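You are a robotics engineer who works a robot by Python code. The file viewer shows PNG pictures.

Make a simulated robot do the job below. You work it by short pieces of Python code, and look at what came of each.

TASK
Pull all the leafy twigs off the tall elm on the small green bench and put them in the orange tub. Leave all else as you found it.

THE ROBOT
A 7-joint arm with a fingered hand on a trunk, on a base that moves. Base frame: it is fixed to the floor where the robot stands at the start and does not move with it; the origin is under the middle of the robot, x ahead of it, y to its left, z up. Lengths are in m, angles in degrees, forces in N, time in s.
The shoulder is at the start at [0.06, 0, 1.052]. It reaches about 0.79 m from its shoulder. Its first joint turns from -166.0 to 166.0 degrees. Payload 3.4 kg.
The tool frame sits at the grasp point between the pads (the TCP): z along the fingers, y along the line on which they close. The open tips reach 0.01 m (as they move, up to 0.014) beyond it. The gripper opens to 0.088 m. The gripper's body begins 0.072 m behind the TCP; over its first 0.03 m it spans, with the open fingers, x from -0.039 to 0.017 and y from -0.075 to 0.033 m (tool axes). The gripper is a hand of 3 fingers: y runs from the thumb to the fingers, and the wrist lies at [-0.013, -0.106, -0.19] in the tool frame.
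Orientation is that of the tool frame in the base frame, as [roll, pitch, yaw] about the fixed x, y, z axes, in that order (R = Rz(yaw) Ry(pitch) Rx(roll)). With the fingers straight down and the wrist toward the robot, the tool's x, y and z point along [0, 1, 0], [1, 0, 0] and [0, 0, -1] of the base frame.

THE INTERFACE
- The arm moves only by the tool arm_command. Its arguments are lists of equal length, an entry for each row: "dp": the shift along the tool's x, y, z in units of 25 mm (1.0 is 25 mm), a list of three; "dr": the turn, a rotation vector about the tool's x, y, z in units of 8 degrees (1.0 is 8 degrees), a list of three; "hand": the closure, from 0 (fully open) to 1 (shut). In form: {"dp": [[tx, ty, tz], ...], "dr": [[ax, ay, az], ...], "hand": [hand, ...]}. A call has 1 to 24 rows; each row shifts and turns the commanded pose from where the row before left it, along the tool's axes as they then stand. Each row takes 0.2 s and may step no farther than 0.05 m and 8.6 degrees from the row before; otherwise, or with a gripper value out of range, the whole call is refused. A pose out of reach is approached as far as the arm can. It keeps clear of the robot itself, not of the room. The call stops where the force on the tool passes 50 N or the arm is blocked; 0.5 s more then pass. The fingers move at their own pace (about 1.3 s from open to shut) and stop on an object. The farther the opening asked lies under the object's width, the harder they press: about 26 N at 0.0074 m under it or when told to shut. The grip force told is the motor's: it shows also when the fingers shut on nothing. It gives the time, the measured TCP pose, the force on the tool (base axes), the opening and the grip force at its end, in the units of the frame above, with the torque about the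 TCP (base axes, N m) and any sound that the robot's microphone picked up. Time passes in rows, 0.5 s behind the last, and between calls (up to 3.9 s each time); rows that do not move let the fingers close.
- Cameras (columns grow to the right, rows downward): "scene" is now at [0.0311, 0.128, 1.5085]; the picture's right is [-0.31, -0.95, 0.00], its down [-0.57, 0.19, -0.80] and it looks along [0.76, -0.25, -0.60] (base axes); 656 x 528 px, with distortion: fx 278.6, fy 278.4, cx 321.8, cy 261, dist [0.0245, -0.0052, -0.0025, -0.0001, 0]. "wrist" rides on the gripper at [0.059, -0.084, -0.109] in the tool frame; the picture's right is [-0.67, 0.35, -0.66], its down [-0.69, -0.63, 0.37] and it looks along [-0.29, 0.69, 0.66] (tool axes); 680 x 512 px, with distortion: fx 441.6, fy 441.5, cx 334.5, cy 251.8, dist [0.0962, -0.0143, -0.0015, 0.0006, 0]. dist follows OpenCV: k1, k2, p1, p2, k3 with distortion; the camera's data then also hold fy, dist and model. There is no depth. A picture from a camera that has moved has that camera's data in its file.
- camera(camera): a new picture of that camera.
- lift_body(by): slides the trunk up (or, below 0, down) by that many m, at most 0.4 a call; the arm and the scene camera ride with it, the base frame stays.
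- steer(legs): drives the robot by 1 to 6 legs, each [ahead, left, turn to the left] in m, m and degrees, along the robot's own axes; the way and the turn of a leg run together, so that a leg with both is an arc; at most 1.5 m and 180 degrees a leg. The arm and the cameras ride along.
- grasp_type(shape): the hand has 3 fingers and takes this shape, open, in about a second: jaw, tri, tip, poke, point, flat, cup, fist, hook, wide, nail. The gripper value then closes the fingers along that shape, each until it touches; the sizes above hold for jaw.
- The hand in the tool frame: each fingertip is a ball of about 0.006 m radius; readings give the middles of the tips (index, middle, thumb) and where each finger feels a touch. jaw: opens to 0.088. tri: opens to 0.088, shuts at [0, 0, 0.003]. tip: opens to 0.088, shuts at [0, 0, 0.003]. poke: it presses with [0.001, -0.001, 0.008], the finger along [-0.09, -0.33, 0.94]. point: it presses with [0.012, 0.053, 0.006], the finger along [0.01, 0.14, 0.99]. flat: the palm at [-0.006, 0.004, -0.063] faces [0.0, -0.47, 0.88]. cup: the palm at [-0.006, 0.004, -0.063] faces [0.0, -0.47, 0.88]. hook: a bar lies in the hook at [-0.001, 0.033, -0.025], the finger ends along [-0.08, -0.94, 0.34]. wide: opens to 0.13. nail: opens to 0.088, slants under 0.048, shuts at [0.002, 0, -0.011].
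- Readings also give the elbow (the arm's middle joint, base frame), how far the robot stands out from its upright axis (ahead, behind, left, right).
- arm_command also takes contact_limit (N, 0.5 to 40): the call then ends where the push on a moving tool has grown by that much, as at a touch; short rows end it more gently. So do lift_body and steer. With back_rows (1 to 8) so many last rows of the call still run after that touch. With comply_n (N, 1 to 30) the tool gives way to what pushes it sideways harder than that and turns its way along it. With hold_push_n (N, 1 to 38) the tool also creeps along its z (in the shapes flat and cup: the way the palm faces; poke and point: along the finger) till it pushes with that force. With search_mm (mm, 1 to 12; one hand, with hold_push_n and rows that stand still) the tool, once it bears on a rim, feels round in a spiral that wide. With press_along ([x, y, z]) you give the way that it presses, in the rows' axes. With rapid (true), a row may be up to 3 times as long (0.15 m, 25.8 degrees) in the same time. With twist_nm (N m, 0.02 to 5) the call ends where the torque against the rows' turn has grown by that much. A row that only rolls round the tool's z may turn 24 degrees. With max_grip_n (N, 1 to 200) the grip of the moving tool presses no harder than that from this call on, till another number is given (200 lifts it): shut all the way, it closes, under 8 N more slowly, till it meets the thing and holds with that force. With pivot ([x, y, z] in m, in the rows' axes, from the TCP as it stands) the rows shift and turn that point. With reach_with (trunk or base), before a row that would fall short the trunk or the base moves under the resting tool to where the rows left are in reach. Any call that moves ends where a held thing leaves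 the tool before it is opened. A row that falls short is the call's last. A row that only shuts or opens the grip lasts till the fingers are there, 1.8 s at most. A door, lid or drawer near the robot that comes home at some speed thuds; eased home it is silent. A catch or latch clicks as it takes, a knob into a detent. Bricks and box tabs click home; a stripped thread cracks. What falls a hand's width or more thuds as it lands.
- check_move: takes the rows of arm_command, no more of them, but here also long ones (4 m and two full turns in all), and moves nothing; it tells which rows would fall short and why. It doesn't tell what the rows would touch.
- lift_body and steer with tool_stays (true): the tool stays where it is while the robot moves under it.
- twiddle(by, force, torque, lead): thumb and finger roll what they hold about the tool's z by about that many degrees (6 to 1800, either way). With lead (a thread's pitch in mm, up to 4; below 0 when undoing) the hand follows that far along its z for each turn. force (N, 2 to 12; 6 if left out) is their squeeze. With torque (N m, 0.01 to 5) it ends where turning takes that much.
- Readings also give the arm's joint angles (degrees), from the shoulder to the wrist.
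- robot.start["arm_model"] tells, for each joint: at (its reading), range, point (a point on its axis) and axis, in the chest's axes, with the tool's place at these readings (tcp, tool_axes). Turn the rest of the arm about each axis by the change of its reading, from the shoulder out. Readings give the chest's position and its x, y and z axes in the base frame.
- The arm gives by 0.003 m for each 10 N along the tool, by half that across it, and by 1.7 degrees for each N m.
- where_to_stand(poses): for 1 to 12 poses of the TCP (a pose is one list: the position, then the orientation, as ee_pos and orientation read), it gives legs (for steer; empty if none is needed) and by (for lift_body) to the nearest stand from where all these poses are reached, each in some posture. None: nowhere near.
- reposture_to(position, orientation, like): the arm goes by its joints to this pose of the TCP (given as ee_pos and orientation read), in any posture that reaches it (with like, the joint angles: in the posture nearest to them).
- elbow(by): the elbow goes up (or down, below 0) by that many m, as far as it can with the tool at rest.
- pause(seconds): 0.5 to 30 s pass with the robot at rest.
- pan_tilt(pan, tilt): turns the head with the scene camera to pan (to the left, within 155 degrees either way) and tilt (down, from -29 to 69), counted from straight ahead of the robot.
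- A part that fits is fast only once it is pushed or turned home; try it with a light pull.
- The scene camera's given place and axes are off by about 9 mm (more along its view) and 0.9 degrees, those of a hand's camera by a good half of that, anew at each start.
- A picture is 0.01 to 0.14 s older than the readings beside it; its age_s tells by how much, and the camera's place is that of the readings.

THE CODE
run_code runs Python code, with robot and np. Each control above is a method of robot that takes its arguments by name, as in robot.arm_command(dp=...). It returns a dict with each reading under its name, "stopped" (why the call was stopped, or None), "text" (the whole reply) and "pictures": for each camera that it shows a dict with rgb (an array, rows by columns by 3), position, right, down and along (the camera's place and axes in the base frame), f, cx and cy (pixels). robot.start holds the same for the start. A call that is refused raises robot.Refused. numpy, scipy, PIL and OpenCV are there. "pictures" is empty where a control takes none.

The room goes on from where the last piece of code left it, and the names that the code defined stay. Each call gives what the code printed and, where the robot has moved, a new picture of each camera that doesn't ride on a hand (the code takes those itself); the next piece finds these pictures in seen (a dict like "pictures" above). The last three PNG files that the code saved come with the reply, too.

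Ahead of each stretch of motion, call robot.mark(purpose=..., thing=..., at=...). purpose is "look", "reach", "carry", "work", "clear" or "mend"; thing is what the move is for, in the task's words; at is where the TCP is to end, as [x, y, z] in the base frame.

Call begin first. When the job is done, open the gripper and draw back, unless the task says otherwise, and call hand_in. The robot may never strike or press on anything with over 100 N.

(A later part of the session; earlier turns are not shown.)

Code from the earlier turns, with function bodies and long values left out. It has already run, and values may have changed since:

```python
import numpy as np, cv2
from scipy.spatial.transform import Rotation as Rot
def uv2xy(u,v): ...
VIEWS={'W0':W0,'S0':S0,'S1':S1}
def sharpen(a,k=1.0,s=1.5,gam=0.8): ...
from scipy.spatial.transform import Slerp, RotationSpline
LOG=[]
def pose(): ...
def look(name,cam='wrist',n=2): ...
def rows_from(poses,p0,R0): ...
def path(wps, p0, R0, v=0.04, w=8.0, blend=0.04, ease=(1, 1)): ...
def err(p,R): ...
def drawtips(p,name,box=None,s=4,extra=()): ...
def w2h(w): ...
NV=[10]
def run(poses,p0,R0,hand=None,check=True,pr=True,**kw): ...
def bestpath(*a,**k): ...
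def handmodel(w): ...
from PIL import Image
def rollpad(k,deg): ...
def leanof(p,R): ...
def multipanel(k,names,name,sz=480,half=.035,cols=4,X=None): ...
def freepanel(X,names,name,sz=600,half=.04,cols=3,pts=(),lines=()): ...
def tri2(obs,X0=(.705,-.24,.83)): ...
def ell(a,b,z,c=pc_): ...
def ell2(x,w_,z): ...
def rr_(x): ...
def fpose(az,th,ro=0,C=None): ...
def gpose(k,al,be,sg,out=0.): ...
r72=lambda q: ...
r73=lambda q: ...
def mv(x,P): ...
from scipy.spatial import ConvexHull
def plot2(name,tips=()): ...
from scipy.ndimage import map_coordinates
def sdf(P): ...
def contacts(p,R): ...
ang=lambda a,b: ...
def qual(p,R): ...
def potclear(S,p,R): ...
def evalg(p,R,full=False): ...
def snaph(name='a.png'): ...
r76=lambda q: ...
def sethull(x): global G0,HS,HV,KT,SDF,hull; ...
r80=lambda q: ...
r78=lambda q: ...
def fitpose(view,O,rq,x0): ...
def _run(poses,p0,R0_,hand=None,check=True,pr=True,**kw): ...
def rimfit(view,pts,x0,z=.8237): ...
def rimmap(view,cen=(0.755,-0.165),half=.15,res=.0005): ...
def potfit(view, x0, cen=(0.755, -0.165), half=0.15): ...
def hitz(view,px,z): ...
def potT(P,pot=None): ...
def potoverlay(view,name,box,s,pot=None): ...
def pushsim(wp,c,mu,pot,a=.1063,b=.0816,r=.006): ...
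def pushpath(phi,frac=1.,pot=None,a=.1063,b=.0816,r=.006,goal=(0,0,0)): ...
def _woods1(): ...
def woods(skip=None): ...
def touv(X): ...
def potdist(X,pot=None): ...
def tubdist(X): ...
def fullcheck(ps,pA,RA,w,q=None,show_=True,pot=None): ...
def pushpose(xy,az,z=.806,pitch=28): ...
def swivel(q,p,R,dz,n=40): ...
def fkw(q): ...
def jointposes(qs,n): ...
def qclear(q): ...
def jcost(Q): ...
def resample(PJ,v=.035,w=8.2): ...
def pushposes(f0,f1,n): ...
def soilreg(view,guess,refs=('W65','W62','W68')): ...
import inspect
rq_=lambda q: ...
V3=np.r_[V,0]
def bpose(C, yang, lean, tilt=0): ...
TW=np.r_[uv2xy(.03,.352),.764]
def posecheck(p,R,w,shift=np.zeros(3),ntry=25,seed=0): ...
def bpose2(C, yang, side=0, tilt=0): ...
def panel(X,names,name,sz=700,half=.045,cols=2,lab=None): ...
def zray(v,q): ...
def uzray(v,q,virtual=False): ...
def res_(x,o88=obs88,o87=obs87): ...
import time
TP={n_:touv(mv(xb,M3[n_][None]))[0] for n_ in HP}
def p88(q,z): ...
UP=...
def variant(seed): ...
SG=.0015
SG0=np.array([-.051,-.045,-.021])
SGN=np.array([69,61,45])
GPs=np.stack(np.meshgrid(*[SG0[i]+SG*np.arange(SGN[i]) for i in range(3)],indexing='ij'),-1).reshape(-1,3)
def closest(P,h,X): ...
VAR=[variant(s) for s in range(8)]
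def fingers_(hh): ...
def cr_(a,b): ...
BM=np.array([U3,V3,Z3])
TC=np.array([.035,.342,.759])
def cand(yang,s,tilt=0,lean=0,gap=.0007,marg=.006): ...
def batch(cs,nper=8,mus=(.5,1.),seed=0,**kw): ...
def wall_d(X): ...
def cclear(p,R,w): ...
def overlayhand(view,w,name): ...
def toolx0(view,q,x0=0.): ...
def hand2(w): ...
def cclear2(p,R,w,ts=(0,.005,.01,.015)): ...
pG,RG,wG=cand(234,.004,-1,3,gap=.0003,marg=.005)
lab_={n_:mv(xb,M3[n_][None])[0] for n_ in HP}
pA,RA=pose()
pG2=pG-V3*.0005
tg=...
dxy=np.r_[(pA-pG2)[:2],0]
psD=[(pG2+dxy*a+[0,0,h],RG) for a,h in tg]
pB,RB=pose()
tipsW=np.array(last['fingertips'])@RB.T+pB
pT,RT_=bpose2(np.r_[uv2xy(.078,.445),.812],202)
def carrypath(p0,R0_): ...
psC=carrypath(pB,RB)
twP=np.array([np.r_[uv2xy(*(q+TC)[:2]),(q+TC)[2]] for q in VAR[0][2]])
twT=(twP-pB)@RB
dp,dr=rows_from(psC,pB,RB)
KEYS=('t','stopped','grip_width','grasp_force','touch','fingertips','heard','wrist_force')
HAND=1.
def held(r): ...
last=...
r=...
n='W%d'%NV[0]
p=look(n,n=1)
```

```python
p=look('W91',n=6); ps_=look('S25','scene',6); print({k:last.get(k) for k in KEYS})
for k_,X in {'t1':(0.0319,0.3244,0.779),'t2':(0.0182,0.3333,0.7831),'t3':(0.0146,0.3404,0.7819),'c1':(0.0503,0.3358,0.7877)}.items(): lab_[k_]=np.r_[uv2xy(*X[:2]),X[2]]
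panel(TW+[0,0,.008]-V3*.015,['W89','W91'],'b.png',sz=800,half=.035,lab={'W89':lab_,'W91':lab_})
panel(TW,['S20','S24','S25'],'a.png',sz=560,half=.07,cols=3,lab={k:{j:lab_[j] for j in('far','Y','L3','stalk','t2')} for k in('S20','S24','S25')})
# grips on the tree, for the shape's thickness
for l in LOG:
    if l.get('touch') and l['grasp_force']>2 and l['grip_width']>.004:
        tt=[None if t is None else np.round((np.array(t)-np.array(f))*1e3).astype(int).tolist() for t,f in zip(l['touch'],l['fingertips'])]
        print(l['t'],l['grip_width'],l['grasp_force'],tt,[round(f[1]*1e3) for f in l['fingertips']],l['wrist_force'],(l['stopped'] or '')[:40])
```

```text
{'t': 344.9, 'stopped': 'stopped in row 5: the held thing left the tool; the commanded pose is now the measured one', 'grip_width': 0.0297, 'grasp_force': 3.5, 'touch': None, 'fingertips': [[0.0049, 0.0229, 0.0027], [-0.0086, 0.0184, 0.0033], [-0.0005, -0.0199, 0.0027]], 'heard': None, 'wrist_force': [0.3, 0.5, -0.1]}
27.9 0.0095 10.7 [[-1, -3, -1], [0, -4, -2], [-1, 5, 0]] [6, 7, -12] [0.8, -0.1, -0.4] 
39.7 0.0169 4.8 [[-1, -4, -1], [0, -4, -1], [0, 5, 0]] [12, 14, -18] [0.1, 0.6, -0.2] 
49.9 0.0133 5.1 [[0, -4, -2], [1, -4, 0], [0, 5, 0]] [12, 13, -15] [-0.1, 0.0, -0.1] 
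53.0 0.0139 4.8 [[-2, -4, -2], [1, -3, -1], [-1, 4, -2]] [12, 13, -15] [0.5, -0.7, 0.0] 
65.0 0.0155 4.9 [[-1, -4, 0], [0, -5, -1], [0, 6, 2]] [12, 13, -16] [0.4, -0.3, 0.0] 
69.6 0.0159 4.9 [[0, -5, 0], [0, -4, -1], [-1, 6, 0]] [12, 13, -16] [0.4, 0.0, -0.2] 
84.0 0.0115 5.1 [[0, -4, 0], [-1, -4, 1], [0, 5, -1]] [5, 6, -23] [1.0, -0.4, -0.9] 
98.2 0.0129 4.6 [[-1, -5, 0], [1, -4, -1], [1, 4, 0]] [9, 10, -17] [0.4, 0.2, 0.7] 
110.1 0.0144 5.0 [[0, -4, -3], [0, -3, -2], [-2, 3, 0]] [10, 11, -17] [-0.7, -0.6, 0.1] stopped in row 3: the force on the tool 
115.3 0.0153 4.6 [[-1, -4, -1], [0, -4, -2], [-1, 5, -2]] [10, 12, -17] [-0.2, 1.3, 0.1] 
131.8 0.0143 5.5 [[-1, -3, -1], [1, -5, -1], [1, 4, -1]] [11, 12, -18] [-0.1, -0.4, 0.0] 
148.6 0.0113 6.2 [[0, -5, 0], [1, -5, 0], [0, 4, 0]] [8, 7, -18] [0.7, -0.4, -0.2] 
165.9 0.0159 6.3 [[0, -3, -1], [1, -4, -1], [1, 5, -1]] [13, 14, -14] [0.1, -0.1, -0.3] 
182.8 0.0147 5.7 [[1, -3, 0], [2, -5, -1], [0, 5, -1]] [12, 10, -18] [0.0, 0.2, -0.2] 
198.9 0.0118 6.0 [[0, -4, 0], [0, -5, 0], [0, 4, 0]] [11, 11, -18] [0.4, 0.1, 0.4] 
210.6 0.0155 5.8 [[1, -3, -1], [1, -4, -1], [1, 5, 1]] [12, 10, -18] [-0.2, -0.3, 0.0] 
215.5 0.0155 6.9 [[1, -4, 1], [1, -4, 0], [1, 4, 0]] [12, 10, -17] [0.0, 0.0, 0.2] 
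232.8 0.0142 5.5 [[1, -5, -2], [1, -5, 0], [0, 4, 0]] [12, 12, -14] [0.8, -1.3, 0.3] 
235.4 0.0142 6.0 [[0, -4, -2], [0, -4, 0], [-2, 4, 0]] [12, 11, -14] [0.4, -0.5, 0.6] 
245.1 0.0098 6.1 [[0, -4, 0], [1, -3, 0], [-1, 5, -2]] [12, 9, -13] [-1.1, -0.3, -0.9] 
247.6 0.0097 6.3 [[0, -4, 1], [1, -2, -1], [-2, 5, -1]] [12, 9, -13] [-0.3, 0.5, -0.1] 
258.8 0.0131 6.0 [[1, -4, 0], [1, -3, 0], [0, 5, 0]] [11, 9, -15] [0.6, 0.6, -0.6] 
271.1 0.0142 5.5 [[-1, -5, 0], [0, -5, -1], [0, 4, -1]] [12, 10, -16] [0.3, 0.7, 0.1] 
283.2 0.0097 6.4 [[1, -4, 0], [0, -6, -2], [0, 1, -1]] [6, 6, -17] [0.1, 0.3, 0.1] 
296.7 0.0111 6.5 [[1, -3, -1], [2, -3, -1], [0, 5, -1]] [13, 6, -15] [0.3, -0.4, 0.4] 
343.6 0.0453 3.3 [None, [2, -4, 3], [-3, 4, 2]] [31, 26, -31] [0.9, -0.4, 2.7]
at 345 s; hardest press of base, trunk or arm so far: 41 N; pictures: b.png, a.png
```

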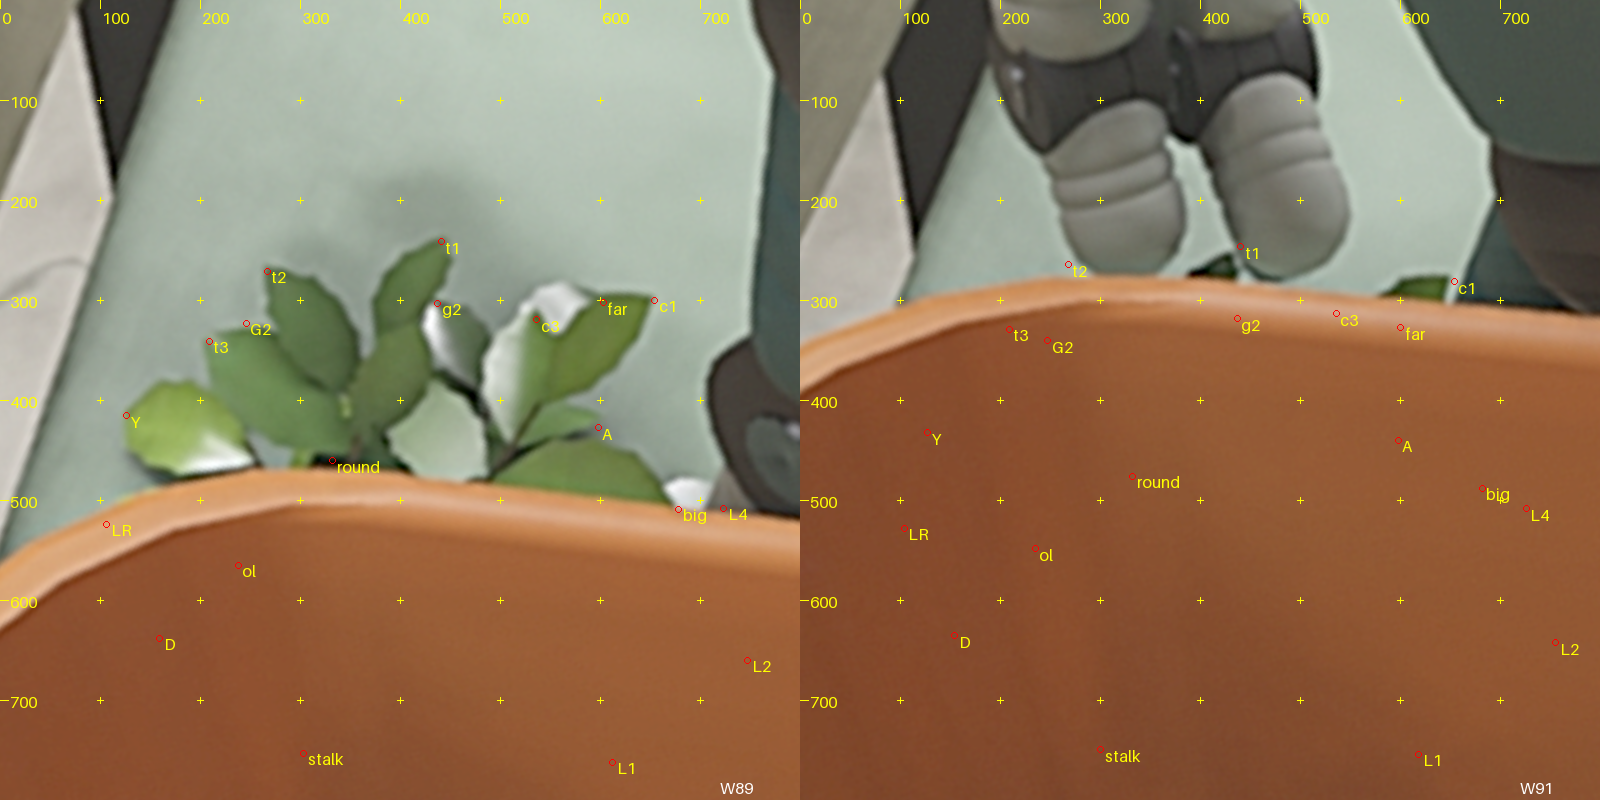

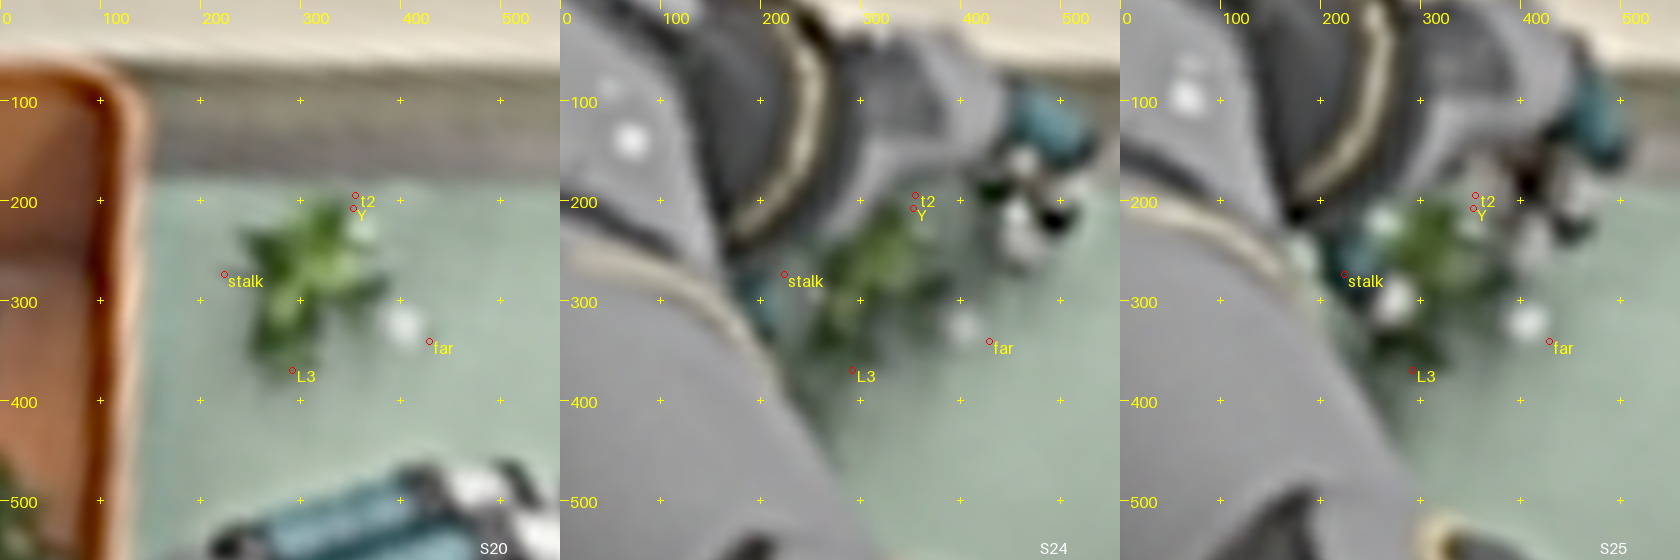

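```python
TC=np.array([.035,.342,.760])
UP.update({'t1':((578,205),.779,.001),'t3':((368,192),.782,.001),'c1':((654,327),.786,.002)})
def variant(seed):
    rg=np.random.default_rng(seed); T_={k:v.copy() for k,v in TP.items()}; T_['round'][2]=.760; T_['Y'][2]=.7602; T_['far'][2]=.7608; T_['stalk'][2]=.7608
    P=np.array(list(T_.values())+[p88(q,z+rg.normal()*s*(seed>0)) for q,z,s in UP.values()]); names=list(T_)+list(UP)
    nz=rg.normal(size=P.shape)*.0007*(seed>0); nz[names.index('L1')]*=2; nz[names.index('G2')]*=1.5; P=P+nz-TC; P[:,2]=np.maximum(P[:,2],0)
    for k in('Y','far','stalk'): P[names.index(k),2]=0
    if seed%4==3: P[:,:2]*=.95
    if seed==5: P[names.index('L2')]-=[.002,.002,0]
    if seed==6: P[:,2]*=.85
    h=ConvexHull(P); return P[h.vertices],h,P
VAR=[variant(s) for s in range(8)]
CPG=np.array([closest(P,h,GPs) for _,h,P in VAR],dtype=np.float32).reshape(8,*SGN,3)
VX=np.array([np.vstack([v[0],np.tile(v[0].mean(0),(24-len(v[0]),1))]) for v in VAR],dtype=np.float32); COM=np.array([v[0].mean(0) for v in VAR],dtype=np.float32)
NS=8
def fingers3(h3):
    H_=[.006,.019,.0275,.05]; out=[]; o=np.ones(len(h3)); fr=np.array([0,.17,.34,.5,.67,.84,1.]); rad=[]
    for j,(x0,x1,x2) in enumerate(((.005,.007,.009),(-.009,-.011,-.013))):
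        hh=h3[:,j]; a=np.c_[x0*o,hh,.0033*o]; b=np.c_[x1*o,np.interp(hh,H_,[.0145,.024,.029,.043]),-.013*o]; c=np.c_[x2*o,np.interp(hh,H_,[.019,.026,.029,.031]),-.034*o]
        out+=[a*(1-f)+b*f for f in fr]+[b*.7+c*.3]; rad+=list(.006+.0005*fr)+[.007]
    hh=h3[:,2]; a=np.c_[0*o,-hh,.003*o]; b=np.c_[0*o,-np.interp(hh,H_,[.017,.029,.035,.044]),-.017*o]; fr=np.linspace(0,1,8)
    out+=[a*(1-f)+b*f for f in fr]; rad+=list(.006+.0015*fr)
    return np.stack(out,1).astype(np.float32),np.array(rad,dtype=np.float32)
def simpinch3(Pp,Rr,w0,vi,mu,Fg=3.5,steps=(1100,700),dt=.0006,mub=.7,fing=fingers3,trace=None):
    f4=np.float32; N=len(Pp); m=f4(.03); I=f4(m*.02**2); k=f4(1800); cN=f4(2.5); Pp=Pp.astype(f4).copy(); Rr=Rr.astype(f4); mu=mu.astype(f4)
    x=COM[vi].copy(); Rb=np.tile(np.eye(3,dtype=f4),(N,1,1)); v=np.zeros((N,3),f4); om=np.zeros((N,3),f4)
    VB=VX[vi]-COM[vi][:,None]; h3=np.tile((w0/2+.006)[:,None],(1,3)).astype(f4); sF=np.zeros((N,24,3),f4); sB=np.zeros((N,24,2),f4); Sp=None; F3=np.zeros((N,3),f4); flat=CPG.reshape(-1,3); st=np.array([SGN[1]*SGN[2],SGN[2],1]); off=vi*int(np.prod(SGN)); snap_=None
    for it in range(sum(steps)):
        Ft=np.maximum(F3[:,2],F3[:,:2].sum(1)); sp=np.clip((Fg-Ft)/Fg*1.5,-.3,1)[:,None]*np.ones((1,3),f4)
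        lag=(F3[:,:2]>.25)&(F3[:,1::-1]<.1)&(np.abs(h3[:,:1]-h3[:,1:2])<.006); sp[:,:2]=np.where(lag,0,sp[:,:2])
        h3=np.maximum(h3-dt*f4(.04)*sp*(it>20),.0062).astype(f4)
        if it>=steps[0]: Pp[:,2]+=dt*.05*min(1,(it-steps[0])/40)
        if it%4==0: L0,rad=fing(h3); h0=h3.copy()
        L_=L0.copy(); L_[:,:,1]+=np.repeat((h3-h0)*np.array([1,1,-1],f4),8,1)*f4(.85)
        S=L_@Rr.transpose(0,2,1)+Pp[:,None]; Vs=np.zeros_like(S) if Sp is None else (S-Sp)/dt; Sp=S
        Sb=(S-x[:,None])@Rb+COM[vi][:,None]; g=np.clip((Sb-SG0.astype(f4))/f4(SG),0,(SGN-1.001).astype(f4)); gi=g.astype(np.int32); fr=g-gi.astype(f4); base=gi@st+off[:,None]; cp=0
        for a in(0,1):
            for b in(0,1):
                wab=(fr[...,0] if a else 1-fr[...,0])*(fr[...,1] if b else 1-fr[...,1]); ix=base+a*st[0]+b*st[1]
                cp=cp+flat[ix]*(wab*(1-fr[...,2]))[...,None]+flat[ix+1]*(wab*fr[...,2])[...,None]
        d=(cp-Sb)@Rb.transpose(0,2,1); dist=np.sqrt((d*d).sum(-1))+f4(1e-9); n=d/dist[...,None]; pen=rad-dist; r=S+d-x[:,None]
        vr=v[:,None]+cr_(om[:,None],r)-Vs; vn=(vr*n).sum(-1); fn=np.maximum(k*pen-cN*vn*np.clip(pen/1e-4,0,1),0)*(pen>0)
        sF+=vr*dt; sF-=n*(sF*n).sum(-1)[...,None]; sl=np.sqrt((sF*sF).sum(-1))+f4(1e-12); sF*=np.minimum(1,mu[:,None]*fn/(k*sl))[...,None]
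        F=n*fn[...,None]-k*sF; F3=.8*F3+.2*fn.reshape(N,3,8).sum(2)
        rb=VB@Rb.transpose(0,2,1); pz=-(x[:,None,2]+rb[...,2]); vb=v[:,None]+cr_(om[:,None],rb); fb=np.maximum(f4(2000)*pz-f4(2.)*vb[...,2]*np.clip(pz/1e-5,0,1),0)*(pz>0)
        sB+=vb[...,:2]*dt; sl=np.sqrt((sB*sB).sum(-1))+f4(1e-12); sB*=np.minimum(1,mub*fb/(2000*sl))[...,None]; FB=np.concatenate([-2000*sB,fb[...,None]],-1)
        Fs=F.sum(1)+FB.sum(1); Fs[:,2]-=.06; Ts=cr_(r,F).sum(1)+cr_(rb,FB).sum(1)
        v=(v+Fs/m*dt)*f4(.995); om=(om+Ts/I*dt)*f4(.985); x=x+v*dt; w_=om*dt
        K=np.zeros((N,3,3),f4); K[:,0,1]=-w_[:,2];K[:,0,2]=w_[:,1];K[:,1,0]=w_[:,2];K[:,1,2]=-w_[:,0];K[:,2,0]=-w_[:,1];K[:,2,1]=w_[:,0]
        Rb=Rb+K@Rb+.5*K@(K@Rb)
        if it==steps[0]-1: snap_=dict(h=h3.copy(),n=((d*fn[...,None]).reshape(N,3,8,3).sum(2)/(fn.reshape(N,3,8).sum(2)[...,None]+1e-9))@Rr,Fz=-F.sum(1)[:,2])
    Ft=np.maximum(F3[:,2],F3[:,:2].sum(1))
    return dict(ok=(Ft>Fg*.6)&((x[:,2]-COM[vi][:,2])>.009),w=h3[:,2]+h3[:,:2].min(1)-.012,x=x-COM[vi],rot=np.degrees(np.arccos(np.clip((np.trace(Rb,axis1=1,axis2=2)-1)/2,-1,1))),F=Ft,**snap_)
simpinch=simpinch3
pX=pB.copy(); pX[2]=.760+.006+.0033+.0004
t_=time.time(); o=batch([(pX,RB,.064)],nper=16,mus=(.3,.45,.6,.8,1.)); print(time.time()-t_)
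print(o['ok'].sum(2)); 
for i in range(5):
    print('mu',i,'rot',o['rot'][0,i].round().astype(int),'Fz',o['Fz'][0,i].round(1)[:8],'move',(np.linalg.norm(o['x'][0,i][:,:2],axis=1)*1e3).round().astype(int))
for j in range(16): print(j,o['ok'][0,2,j],(o['h'][0,2,j]*1e3).round(1),(o['n'][0,2,j]*1e3).round().astype(int).tolist())
```

```text
1.698317289352417
[[ 6 14 16 16 16]]
mu 0 rot [25  9 26 21 56 17 26 18 16 15 16 28 55 15 38 18] Fz [ 0.7  0.7  0.8  0.6 -0.   0.6  1.   0.5] move [21  5 22 22 28  6 15  8  7  7  4 30 29 22 18  8]
mu 1 rot [ 6  6  6  5 16  5 12  7  6  6  6  4 16  6 30  7] Fz [0.5 0.5 0.5 0.3 0.8 0.4 0.8 0.5] move [ 4  5  4  4  8  5  2  5  5  3  4  5  7  4 11  5]
mu 2 rot [3 2 2 1 7 2 5 6 4 3 2 1 7 7 5 5] Fz [ 0.1  0.   0.1  0.   0.5 -0.   0.4  0.3] move [5 1 1 2 5 2 5 3 4 2 1 2 4 4 4 4]
mu 3 rot [1 1 3 1 3 2 6 2 2 1 2 2 2 2 5 2] Fz [-0.  -0.1  0.   0.   0.  -0.  -0.   0. ] move [2 3 3 3 0 3 3 3 1 3 0 5 1 1 4 2]
mu 4 rot [2 2 2 2 2 2 3 1 1 2 1 1 1 2 2 1] Fz [-0.  -0.   0.  -0.   0.  -0.1 -0.  -0. ] move [2 3 1 4 3 3 2 2 2 1 2 2 2 3 3 0]
0 True [31.7 29.2 29.2] [[2, -5, 1], [0, 0, 0], [0, 5, 0]]
1 True [32.2 29.7 29.7] [[1, -5, 2], [0, 0, 0], [0, 4, 1]]
2 True [31.7 29.1 29.1] [[1, -4, 2], [0, 0, 0], [0, 5, 0]]
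3 True [31.  28.6 28.6] [[1, -5, 1], [0, 0, 0], [1, 5, -1]]
4 True [31.9 29.2 29.2] [[2, -4, 2], [0, 0, 0], [0, 5, -1]]
5 True [33.2 30.4 30.4] [[2, -5, 1], [0, 0, 0], [1, 4, 1]]
6 True [32.3 29.  29. ] [[1, -4, 2], [0, 0, 0], [0, 4, 1]]
7 True [30.6 28.  28. ] [[2, -5, 1], [0, 0, 0], [0, 5, 0]]
8 True [31.6 29.1 29.1] [[2, -5, 1], [0, 0, 0], [0, 5, 0]]
9 True [32.  29.6 29.6] [[2, -5, 2], [0, 0, 0], [1, 5, 0]]
10 True [31.6 29.1 29.1] [[1, -4, 2], [0, 0, 0], [0, 5, 0]]
11 True [30.9 28.3 28.3] [[1, -5, 1], [0, 0, 0], [1, 5, 0]]
12 True [32.3 29.7 29.7] [[2, -4, 2], [0, 0, 0], [0, 5, 0]]
13 True [32.4 29.8 29.8] [[2, -5, 1], [0, 0, 0], [1, 4, 0]]
14 True [32.6 29.5 29.5] [[2, -4, 2], [0, 0, 0], [0, 4, 1]]
15 True [30.5 27.8 27.8] [[2, -5, 1], [0, 0, 0], [0, 5, 0]]
at 345 s; hardest press of base, trunk or arm so far: 41 N; pictures: none, as the robot has not moved
```

```python
print([(j['range']) for j in robot.start['arm_model']['joints']] if isinstance(robot.start['arm_model'],dict) and 'joints' in robot.start['arm_model'] else robot.start['arm_model'])
src=inspect.getsource(simpinch3).replace('def simpinch3(Pp,Rr,w0,vi,mu,','def simpinch4(Pp,Rr,w0,vi,mu,tc,').replace('sF+=vr*dt;','sF*=dec; sF+=vr*dt;').replace('snap_=None\n','snap_=None; dec=(1-dt/tc).astype(f4)[:,None,None]\n').replace('dt*.05*min(1,(it-steps[0])/40)','dt*.1*min(1,(it-steps[0])/40)*(it<steps[0]+500)')
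exec(src)
def batch2(cs,hyp,nper=8,seed=0,**kw):
    rg=np.random.default_rng(seed); A=[]; E=rg.normal(size=(len(hyp),nper,3))*[.0012,.0012,.0004]
    for p,R,w in cs:
        for i,(mu,tc,dz) in enumerate(hyp):
            for j in range(nper): A.append((touv(p[None])[0]-TC+E[i,j]+[0,0,dz],BM@R,w,j%8,mu,tc))
    o=simpinch4(*[np.array([a[i] for a in A]) for i in range(6)],**kw); return {k_:v_.reshape(len(cs),len(hyp),nper,*v_.shape[1:]) for k_,v_ in o.items()}
hyp=[(mu,tc,dz) for mu in(.35,.5,1.) for tc in(10,.05,.015) for dz in(0,.0012,.0025)]
t_=time.time(); o=batch2([(pX,RB,.064)],hyp,nper=16,steps=(600,900)); print(time.time()-t_)
for i,h_ in enumerate(hyp):
    mvd=np.linalg.norm(o['x'][0,i][:,:2],axis=1)*1e3; f=~o['ok'][0,i]
    print(h_,'ok',o['ok'][0,i].sum(),'unmoved fails',(f&(mvd<4)).sum(),'h',np.median(o['h'][0,i],0).round(4),'n',(np.median(o['n'][0,i],0)*1e3).round().astype(int).tolist(),'Fz',np.median(o['Fz'][0,i]).round(1))
```

```text
{'at': [60.13, -9.92, 7.76, 84.74, 30.09, 81.44, -50.42], 'range': [[-164.0, 164.0], [-84.0, 118.0], [-147.0, 147.0], [2.0, 147.0], [-164.0, 164.0], [-115.0, 115.0], [-172.0, 172.0]], 'point': [[0.0606, -0.0003, -0.1532], [0.0607, -0.0003, 0.0003], [0.054, 0.0113, 0.0773], [0.0592, 0.0118, 0.2627], [0.1133, -0.0564, 0.3215], [0.2386, -0.2174, 0.3764], [0.2807, -0.2174, 0.3204]], 'axis': [[-0.0007, 0.0003, -1.0], [0.8672, 0.498, -0.0004], [-0.0852, 0.1491, 0.9851], [0.793, 0.6088, -0.0236], [0.5929, -0.7622, 0.2596], [0.6159, 0.637, 0.4636], [0.6013, 0.0003, -0.799]], 'slides': [False, False, False, False, False, False, False], 'tcp': [0.3443, -0.2047, 0.1865], 'tool_axes': [[0.0, 1.0, 0.0003], [1.0, 0.0, -0.0007], [-0.0007, 0.0003, -1.0]]}
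6.592428922653198
(0.35, 10, 0) ok 3 unmoved fails 0 h [0.0318 0.0283 0.0283] n [[1, -5, 1], [2, -5, 1], [0, 5, 0]] Fz 0.7
(0.35, 10, 0.0012) ok 2 unmoved fails 7 h [0.0314 0.0279 0.0279] n [[1, -5, 2], [2, -5, 2], [-1, 4, 1]] Fz 0.8
(0.35, 10, 0.0025) ok 0 unmoved fails 14 h [0.0306 0.027  0.027 ] n [[1, -5, 2], [2, -5, 2], [-2, 3, 3]] Fz 2.3
(0.35, 0.05, 0) ok 0 unmoved fails 3 h [0.0317 0.0283 0.0283] n [[2, -5, 1], [2, -5, 1], [0, 5, 0]] Fz 0.8
(0.35, 0.05, 0.0012) ok 0 unmoved fails 7 h [0.0315 0.0279 0.0279] n [[1, -5, 1], [2, -5, 2], [0, 4, 0]] Fz 0.9
(0.35, 0.05, 0.0025) ok 0 unmoved fails 13 h [0.0308 0.0273 0.0273] n [[1, -5, 2], [2, -5, 2], [-1, 4, 2]] Fz 2.0
(0.35, 0.015, 0) ok 3 unmoved fails 2 h [0.0317 0.0274 0.0274] n [[2, -5, 1], [1, -3, 1], [1, 5, -1]] Fz 0.5
(0.35, 0.015, 0.0012) ok 2 unmoved fails 9 h [0.0312 0.0277 0.0277] n [[1, -5, 1], [1, -5, 2], [0, 4, 1]] Fz 1.9
(0.35, 0.015, 0.0025) ok 0 unmoved fails 14 h [0.0303 0.0269 0.0269] n [[1, -5, 2], [2, -5, 2], [-1, 4, 3]] Fz 2.3
(0.5, 10, 0) ok 12 unmoved fails 0 h [0.0318 0.029  0.029 ] n [[2, -5, 1], [0, 0, 0], [0, 5, 0]] Fz 0.4
(0.5, 10, 0.0012) ok 11 unmoved fails 3 h [0.0316 0.0285 0.0285] n [[1, -5, 2], [0, 0, 0], [0, 4, 1]] Fz 0.4
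(0.5, 10, 0.0025) ok 4 unmoved fails 9 h [0.031  0.0274 0.0274] n [[1, -5, 2], [2, -5, 2], [-1, 4, 2]] Fz 0.8
(0.5, 0.05, 0) ok 3 unmoved fails 1 h [0.0319 0.0288 0.0288] n [[2, -5, 1], [0, 0, 0], [0, 5, 0]] Fz 0.7
(0.5, 0.05, 0.0012) ok 3 unmoved fails 11 h [0.0315 0.0281 0.0281] n [[1, -5, 2], [2, -5, 2], [-1, 4, 2]] Fz 1.6
(0.5, 0.05, 0.0025) ok 0 unmoved fails 13 h [0.0308 0.0274 0.0274] n [[1, -5, 2], [2, -5, 2], [-1, 3, 2]] Fz 1.9
(0.5, 0.015, 0) ok 3 unmoved fails 4 h [0.0317 0.0281 0.0281] n [[2, -5, 1], [2, -5, 1], [1, 5, -1]] Fz 0.9
(0.5, 0.015, 0.0012) ok 0 unmoved fails 9 h [0.0312 0.0276 0.0276] n [[1, -5, 2], [2, -5, 2], [-1, 4, 2]] Fz 2.2
(0.5, 0.015, 0.0025) ok 0 unmoved fails 15 h [0.0305 0.0268 0.0268] n [[1, -5, 2], [2, -5, 2], [-2, 3, 3]] Fz 2.5
(1.0, 10, 0) ok 16 unmoved fails 0 h [0.032  0.0293 0.0293] n [[2, -5, 2], [0, 0, 0], [0, 5, 0]] Fz -0.0
(1.0, 10, 0.0012) ok 16 unmoved fails 0 h [0.0318 0.0288 0.0288] n [[1, -5, 2], [0, 0, 0], [0, 4, 1]] Fz -0.0
(1.0, 10, 0.0025) ok 13 unmoved fails 1 h [0.0313 0.0282 0.0282] n [[1, -4, 2], [0, 0, 0], [-1, 4, 1]] Fz 0.1
(1.0, 0.05, 0) ok 8 unmoved fails 1 h [0.0319 0.0288 0.0288] n [[1, -5, 1], [0, 0, 0], [0, 4, 0]] Fz 0.8
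(1.0, 0.05, 0.0012) ok 6 unmoved fails 5 h [0.0315 0.0282 0.0282] n [[1, -5, 2], [0, 0, 0], [0, 4, 1]] Fz 1.1
(1.0, 0.05, 0.0025) ok 3 unmoved fails 4 h [0.031  0.0276 0.0276] n [[1, -5, 2], [2, -5, 2], [-1, 4, 2]] Fz 1.8
(1.0, 0.015, 0) ok 9 unmoved fails 3 h [0.0316 0.0281 0.0281] n [[2, -5, 1], [2, -5, 1], [1, 5, -1]] Fz 0.9
(1.0, 0.015, 0.0012) ok 3 unmoved fails 9 h [0.0312 0.0277 0.0277] n [[1, -5, 2], [2, -5, 2], [-1, 4, 2]] Fz 2.3
(1.0, 0.015, 0.0025) ok 1 unmoved fails 9 h [0.0307 0.0272 0.0272] n [[1, -5, 2], [2, -5, 2], [-2, 3, 3]] Fz 2.6
at 345 s; hardest press of base, trunk or arm so far: 41 N; pictures: none, as the robot has not moved
```

```python
ZB=.760+.0025   # height of the ball bottoms over the modelled twig when the tips stand on the bench
def hulld(Xuv):
    g=np.clip((Xuv-TC-SG0)/SG,0,SGN-1.001); cp=np.stack([map_coordinates(CPG[0][...,i],g.T,order=1) for i in range(3)],1); d=np.linalg.norm(cp-(Xuv-TC),axis=1); h=VAR[0][1]
    return np.where(((Xuv-TC)@h.equations[:,:3].T+h.equations[:,3]).max(1)<0,-d,d)
from scipy.ndimage import map_coordinates
def cand2(yang,s,tilt,lean=0,marg=.004,extra=0,lift=0):
    y=np.array([np.cos(np.radians(yang)),np.sin(np.radians(yang)),0]); t=np.array([-y[1],y[0],0]); c=TC+t*s
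    p,R=bpose(np.r_[uv2xy(*c[:2]),.77],yang,lean,tilt); yw=y@BM; w=.07
    for it in range(14):
        L_,rad=fingers3(np.full((1,3),w/2+.006)); X=L_[0]@R.T+p; p=p+[0,0,ZB+.0003+lift-(X[:,2]-rad).min()]; X=L_[0]@R.T+p
        d=hulld(touv(X))-rad; df,dt_=d[:16].min()-marg-(extra if tilt<0 else 0),d[16:].min()-marg-(extra if tilt>0 else 0)
        w=float(np.clip(w-(df+dt_)*.9,.03,.086)); p=p-yw*(df-dt_)/2*.9
    return p,R,w
HYP=[(.35,10,0),(.5,.05,0),(1.,.015,0)]
yas=list(range(0,360,20)); tis=(-32,-22,-12,0,12,22,32,45)
RES={}
def scan(keys,nper=4,hyp=HYP,steps=(700,800),**kw):
    cs=[cand2(*k) for k in keys]; o=batch2(cs,hyp,nper=nper,steps=steps,**kw)
    for i,k in enumerate(keys): RES[k]=(o['ok'][i].mean(),o['ok'][i].sum(1),np.median(o['w'][i]),np.median(o['rot'][i]),cs[i])
t_=time.time(); scan([(ya,s,ti) for ya in yas for ti in tis for s in(0,)]); print(time.time()-t_)
print('    ',tis)
for ya in yas: print('%3d'%ya,' '.join('%3d(%2d)'%(RES[(ya,0,ti)][0]*100,RES[(ya,0,ti)][2]*1e3) for ti in tis))
```

```text
31.46726679801941
     (-32, -22, -12, 0, 12, 22, 32, 45)
  0   0( 0)   0( 0)   0( 7)  41(24)   0( 9)   0( 0)   0( 0)   0( 0)
 20   0( 0)   0( 0)   0( 0)  41(31)   8(16)   0( 0)   0( 0)   0( 0)
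 40   0( 0)   0( 0)   0( 0)  58(28)   8( 6)   0( 0)   0( 0)   0( 0)
 60   0( 0)   0( 0)   0( 0)   0( 4)   0( 0)   0( 0)   0( 0)   0( 0)
 80   0( 0)   0( 0)   0( 0)   8( 3)   0( 0)   0( 0)   0( 0)   0( 0)
100   0( 0)   0( 0)   0( 0)   8( 5)   0( 0)   0( 0)   0( 0)   0( 0)
120   0( 0)   0( 0)   0( 0)   0( 7)   0( 0)   0( 0)   0( 0)   0( 0)
140   0( 0)   0( 0)   0( 0)   0( 8)   0( 2)   0( 0)   0( 0)   0( 0)
160   0( 0)   0( 0)   0( 3)  25(19)   0( 5)   0( 0)   0( 0)   0( 0)
180   0( 0)   0( 0)   0(11) 100(39)   0( 6)   0( 0)   0( 0)   0( 0)
200   0( 0)   0( 0)   0(17)  83(39)   0( 2)   0( 0)   0( 0)   0( 0)
220   0( 0)   0( 0)   0( 2)  16(10)   0( 0)   0( 0)   0( 0)   0( 0)
240   0( 0)   0( 0)   0( 0)   0( 4)   0( 0)   0( 0)   0( 0)   0( 0)
260   0( 0)   0( 0)   0( 0)   0( 4)   0( 0)   0( 0)   0( 0)   0( 0)
280   0( 0)   0( 0)   0( 0)   8( 3)   0( 0)   0( 0)   0( 0)   0( 0)
300   0( 0)   0( 0)   0( 0)   0( 8)   0( 0)   0( 0)   0( 0)   0( 0)
320   0( 0)   0( 0)   0( 2)   0(10)   0( 1)   0( 0)   0( 0)   0( 0)
340   0( 0)   0( 0)   0( 3)   0(15)   0( 4)   0( 0)   0( 0)   0( 0)
at 345 s; hardest press of base, trunk or arm so far: 41 N; pictures: none, as the robot has not moved
```

```python
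yas=[170,180,190,200,210]; ss=(-.008,-.004,0,.004,.008); tis=(-6,-2,2)
t_=time.time(); scan([(ya,s,ti) for ya in yas for ti in tis for s in ss],nper=8,steps=(800,1100)); print(time.time()-t_)
for ti in tis:
    print('tilt',ti,ss)
    for ya in yas: print('%3d'%ya,' '.join('%3d(%2d,%2d)'%(RES[(ya,s,ti)][0]*100,RES[(ya,s,ti)][2]*1e3,RES[(ya,s,ti)][3]) for s in ss), ' w0 %.0f'%(RES[(ya,0,ti)][4][2]*1e3))
```

```text
36.900848388671875
tilt -6 (-0.008, -0.004, 0, 0.004, 0.008)
170   8( 0,19)  33( 4,17)  12( 0,14)   0( 0, 8)   0( 0, 7)  w0 58
180  66( 5,38)  25(11,26)  16(16,28)  25( 0,13)   4( 0,11)  w0 61
190  37( 3,41)  58(14,37)  29(12,32)  20( 7,17)   0( 0, 9)  w0 64
200   4( 0,10)  37(24,31)  50(21,37)  58(18,42)   4( 0,11)  w0 63
210   0( 0, 9)   8( 0,11)  25( 1,12)  37(15,33)  45( 2,34)  w0 62
tilt -2 (-0.008, -0.004, 0, 0.004, 0.008)
170  29( 0,48)  29( 7,35)  45(17,30)   0( 0, 8)   0( 0, 4)  w0 61
180  54( 4,36)  58(15,42)  41(26,38)  50(21,33)   0( 0,11)  w0 65
190  54( 5,40)  75(21,39)  41(21,33)  20( 0,36)  12( 0,11)  w0 67
200  12( 0,15)  75(37,30)  75(25,37)  62(19,41)   4( 0,12)  w0 67
210   0( 0,11)  20( 0,13)  62(21,31)  66(19,35)  50( 7,37)  w0 65
tilt 2 (-0.008, -0.004, 0, 0.004, 0.008)
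170  20( 0,38)  16( 2,23)   0( 0,10)   0( 0, 8)   0( 0, 4)  w0 62
180  20( 0,15)  58(21,33)  29( 3,36)   0( 0,11)   0( 0, 8)  w0 67
190  12( 0, 8)  50(21,35)  29(10,22)  20( 0,20)   0( 0,11)  w0 68
200   0( 0,13)  45( 9,16)  62(29,29)  41(17,33)   0( 0,10)  w0 68
210   0( 0,11)   0( 0,13)  16( 0,14)  41( 9,27)  37( 9,29)  w0 67
at 345 s; hardest press of base, trunk or arm so far: 41 N; pictures: none, as the robot has not moved
```

```python
pA,RA=pose()
pN,RN=bpose(np.r_[uv2xy(.043,.330),.824],230,0,0)
psN=path([(pA+[0,0,.018],RA,.012),(pN,RN)],pA,RA,v=.014,w=5)
print(len(psN),[tuple(np.round(np.array(cclear2(p_,R_,.055,ts=(0,))[:2])*1e3).astype(int).tolist()) for (p_,R_) in psN],cclear2(pN,RN,.09,ts=(0,)))
robot.mark(purpose='mend',thing='fallen leafy twig on the bench',at=pN.tolist())
r=run(psN,pA,RA,hand=w2h(.055),max_grip_n=200,pr=False); print({k:last.get(k) for k in KEYS},err(pN,RN))
if r is not None and not r['stopped']:
    last=robot.grasp_type(shape='nail'); LOG.append(last); HAND=0.; print(last['text'])
    n='W%d'%NV[0]; NV[0]+=1; p=look(n,n=4); print(n); drawtips(p,'a.png',(0,0,680,512),2)
    last=robot.arm_command(dp=[[0,0,0]],dr=[[0,0,0]],hand=[w2h(.054)]); HAND=w2h(.054); LOG.append(last); print({k:last.get(k) for k in KEYS})
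    n='W%d'%NV[0]; NV[0]+=1; p=look(n,n=6); print(n); drawtips(p,'b.png',(180,140,530,512),4)
```

```text
6 [(4, 13), (4, 14), (6, 17), (12, 24), (16, 30), (19, 33)] (np.float64(0.005464741474524498), np.float64(0.0254089089553248), np.float64(0.5414886000119319))
{'t': 347.1, 'stopped': None, 'grip_width': 0.0555, 'grasp_force': 0.0, 'touch': None, 'fingertips': [[0.0047, 0.0332, 0.0032], [-0.0093, 0.034, 0.0037], [-0.0002, -0.0353, 0.0027]], 'heard': None, 'wrist_force': [-0.2, -0.1, -0.6]} (array([ 1.5, -0.5, -0.4]), array([ 0. , -0. ,  0.3]))
t: 348.1
ee_pos: [0.6784, -0.3753, 0.8273]
orientation: [180.0, 0.1, -112.8]
wrist_force: [0.2, -0.4, 0.6]
torque: [0.0, 0.0, -0.01]
grip_width: 0.0783
grasp_force: 0.1
shape: nail
fingertips: [[-0.0001, 0.0492, 0.0017], [-0.0074, -0.0034, -0.036], [0.0003, -0.0498, 0.0007]]
joint angles: [-32.5, 75.8, -35.2, 51.4, -3.0, 47.6, 80.6]
elbow: [1.01, -0.2315, 1.1377]
trunk travel left (down, up): [-0.576, 0.014]
robot x, y, heading: [1.1944, 0.0245, -149.2]
stands out: [0.687, 0.268, 0.27, 0.279]
chest position: [1.1972, 0.0217, 1.1022]
chest axes: [[-0.8587, -0.5124, -0.0001], [0.5124, -0.8587, -0.0009], [0.0003, -0.0009, 1.0]]
head pan, tilt: [-20.1, 41.9]
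hardest press of base, trunk or arm so far: 41 N
stops so far: 1
W92
{'t': 352.8, 'stopped': None, 'grip_width': 0.0569, 'grasp_force': 0.2, 'touch': None, 'fingertips': [[-0.0001, 0.0331, -0.0059], [-0.0062, -0.0028, -0.0406], [0.0001, -0.0339, -0.0064]], 'heard': None, 'wrist_force': [-0.5, -0.4, 0.6]}
W93
at 353 s; hardest press of base, trunk or arm so far: 41 N; pictures: scene, a.png, b.png
```

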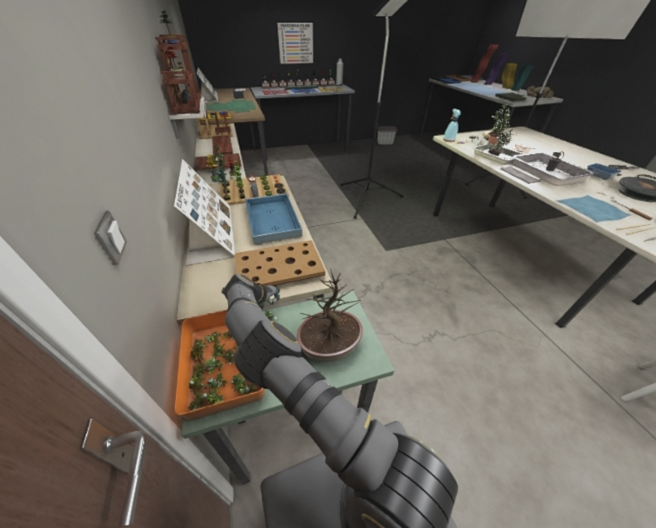

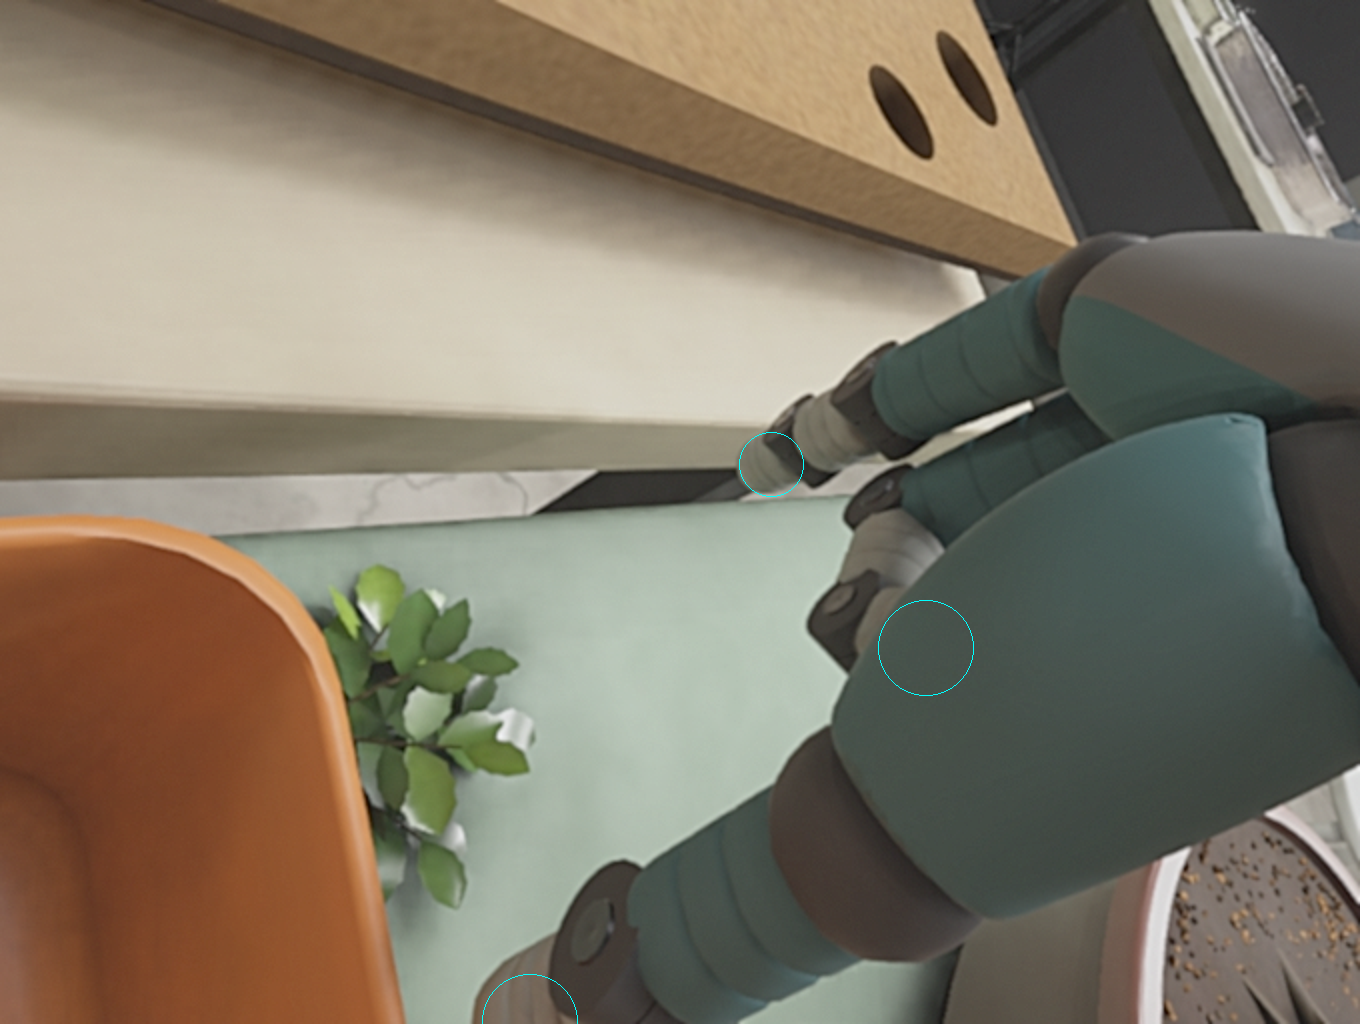

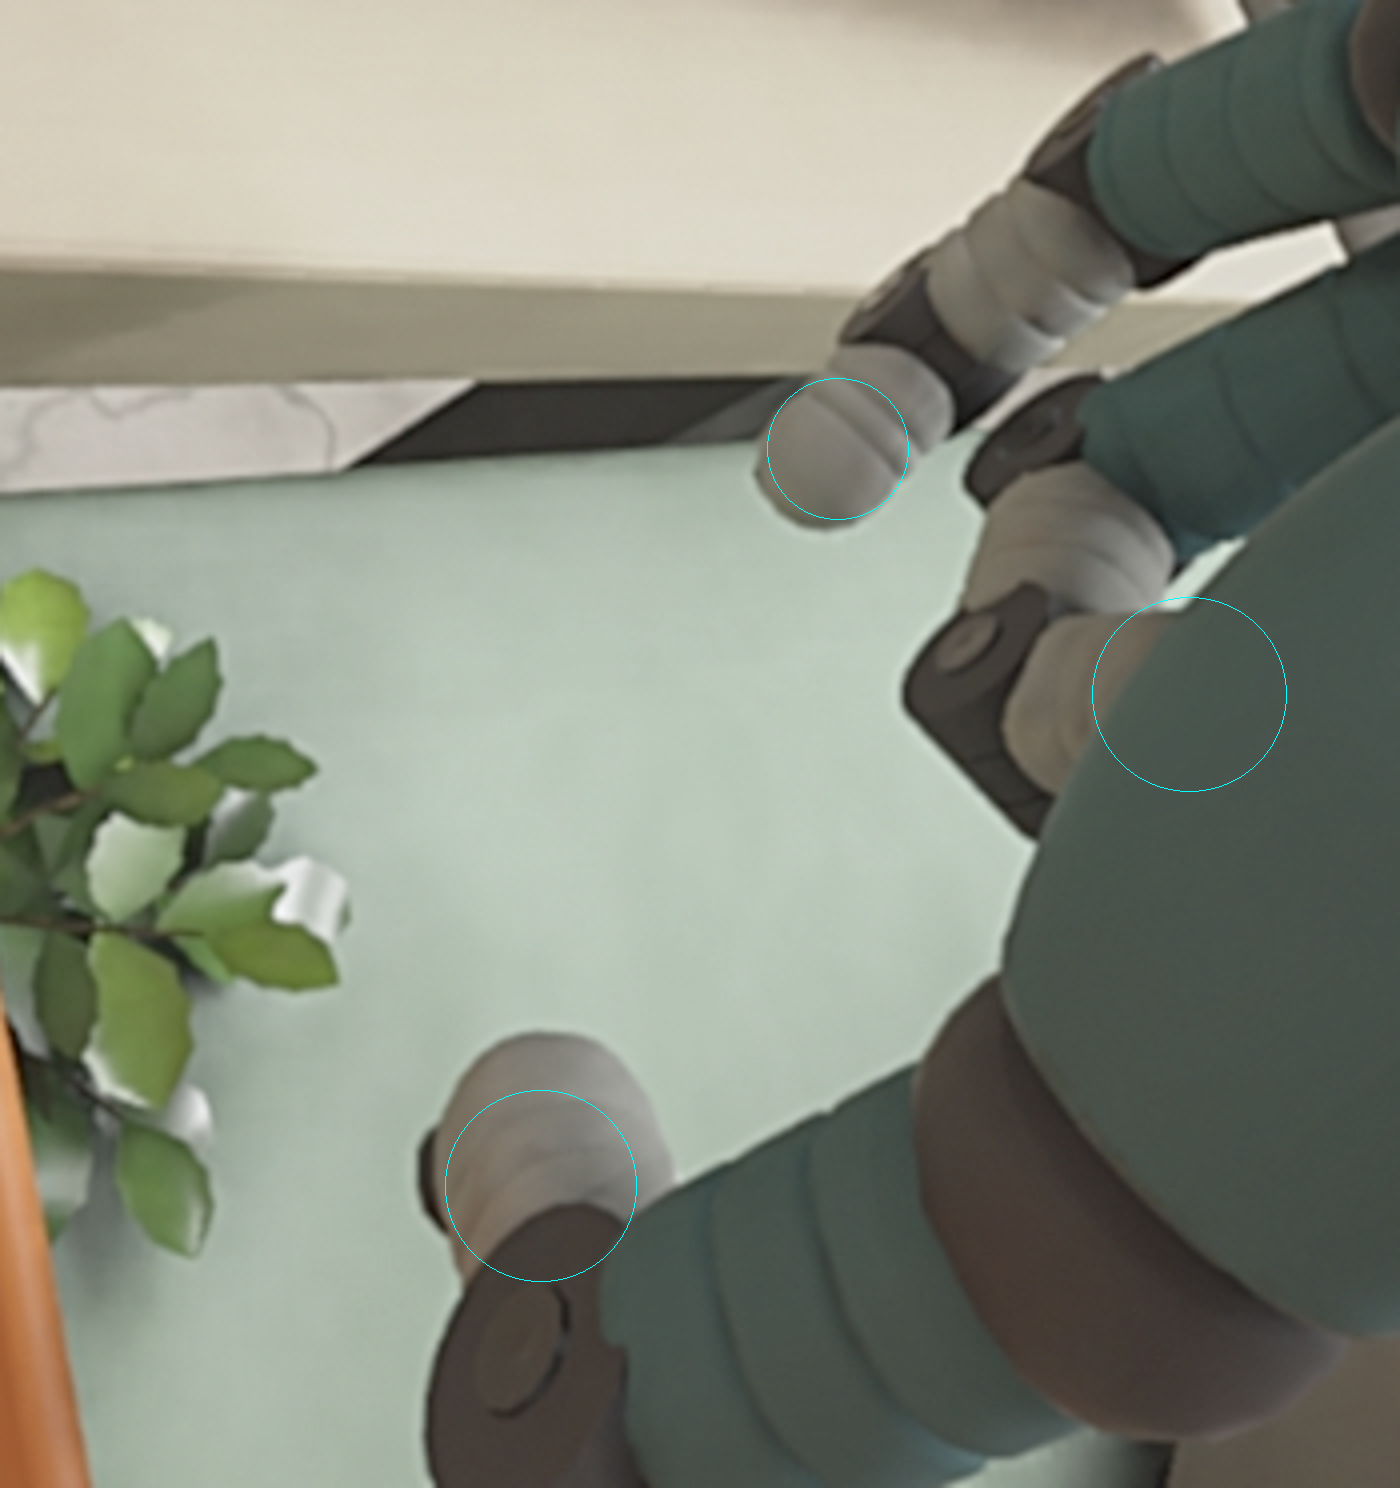

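```python
def tb(q,x0,view='W93'): return (toolx0(view,(2*(180+q[0]/4),2*(140+q[1]/4)),x0)*1e3).round(1)
for nm,q,x0 in[('thumb ball',(555,1145),0),('thumb ip pin',(520,1345),.007),('thumb nail fore',(436,1130),.003),('thumb nail fore0',(436,1130),0),('thumb nail mid',(418,1175),.003),('thumb nail aft',(445,1230),.004),('thumb mcp',(1110,1215),0),('thumb ip outer',(428,1440),0),
  ('idx ball',(830,455),0),('idx dip pin',(885,295),.007),('idx pip pin',(1075,125),.011),('idx nail a',(755,478),.003),('idx nail b',(830,530),-.003),
  ('mid dip pin',(968,645),-.001),('mid knuckle',(903,690),-.002),('mid knuckle2',(1030,835),-.002),('mid pip',(1030,425),-.002),('mid pip corner',(965,485),-.002)]: print(nm,tb(q,x0))
panel(TW+[0,0,.004],['W88','W93'],'b.png',sz=800,lab={'W88':lab_,'W93':lab_})
p=VIEWS['W93']; a=Image.fromarray(sharpen(p['rgb'],1.2,s=1.2,gam=.6).astype('uint8'))
im=Image.new('RGB',(1600,1000)); im.paste(a.crop((270,385,370,512)).resize((800,1016),Image.BICUBIC),(0,0)); im.paste(a.crop((355,180,435,280)).resize((800,1000),Image.BICUBIC),(800,0)); im.save('a.png')
```

```text
thumb ball [  0.  -31.3  -6. ]
thumb ip pin [  7.  -47.2 -20.4]
thumb nail fore [  3.  -31.1   2.4]
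thumb nail fore0 [  0.  -28.5   7.8]
thumb nail mid [  3.  -34.1   2.1]
thumb nail aft [  4.  -38.7  -5.1]
thumb mcp [  0.  -38.9 -45.9]
thumb ip outer [  0.  -47.6  -5.2]
idx ball [ 0.  32.6 -5.2]
idx dip pin [  7.   40.5 -14.6]
idx pip pin [ 11.   41.5 -36.1]
idx nail a [ 3.  29.  -0.5]
idx nail b [-3.  26.2 -4.9]
mid dip pin [ -1.    1.9 -27.3]
mid knuckle [ -2.    1.1 -21.3]
mid knuckle2 [ -2.  -15.  -35.2]
mid pip [ -2.   26.4 -25.8]
mid pip corner [ -2.   22.2 -20.8]
at 353 s; hardest press of base, trunk or arm so far: 41 N; pictures: b.png, a.png
```

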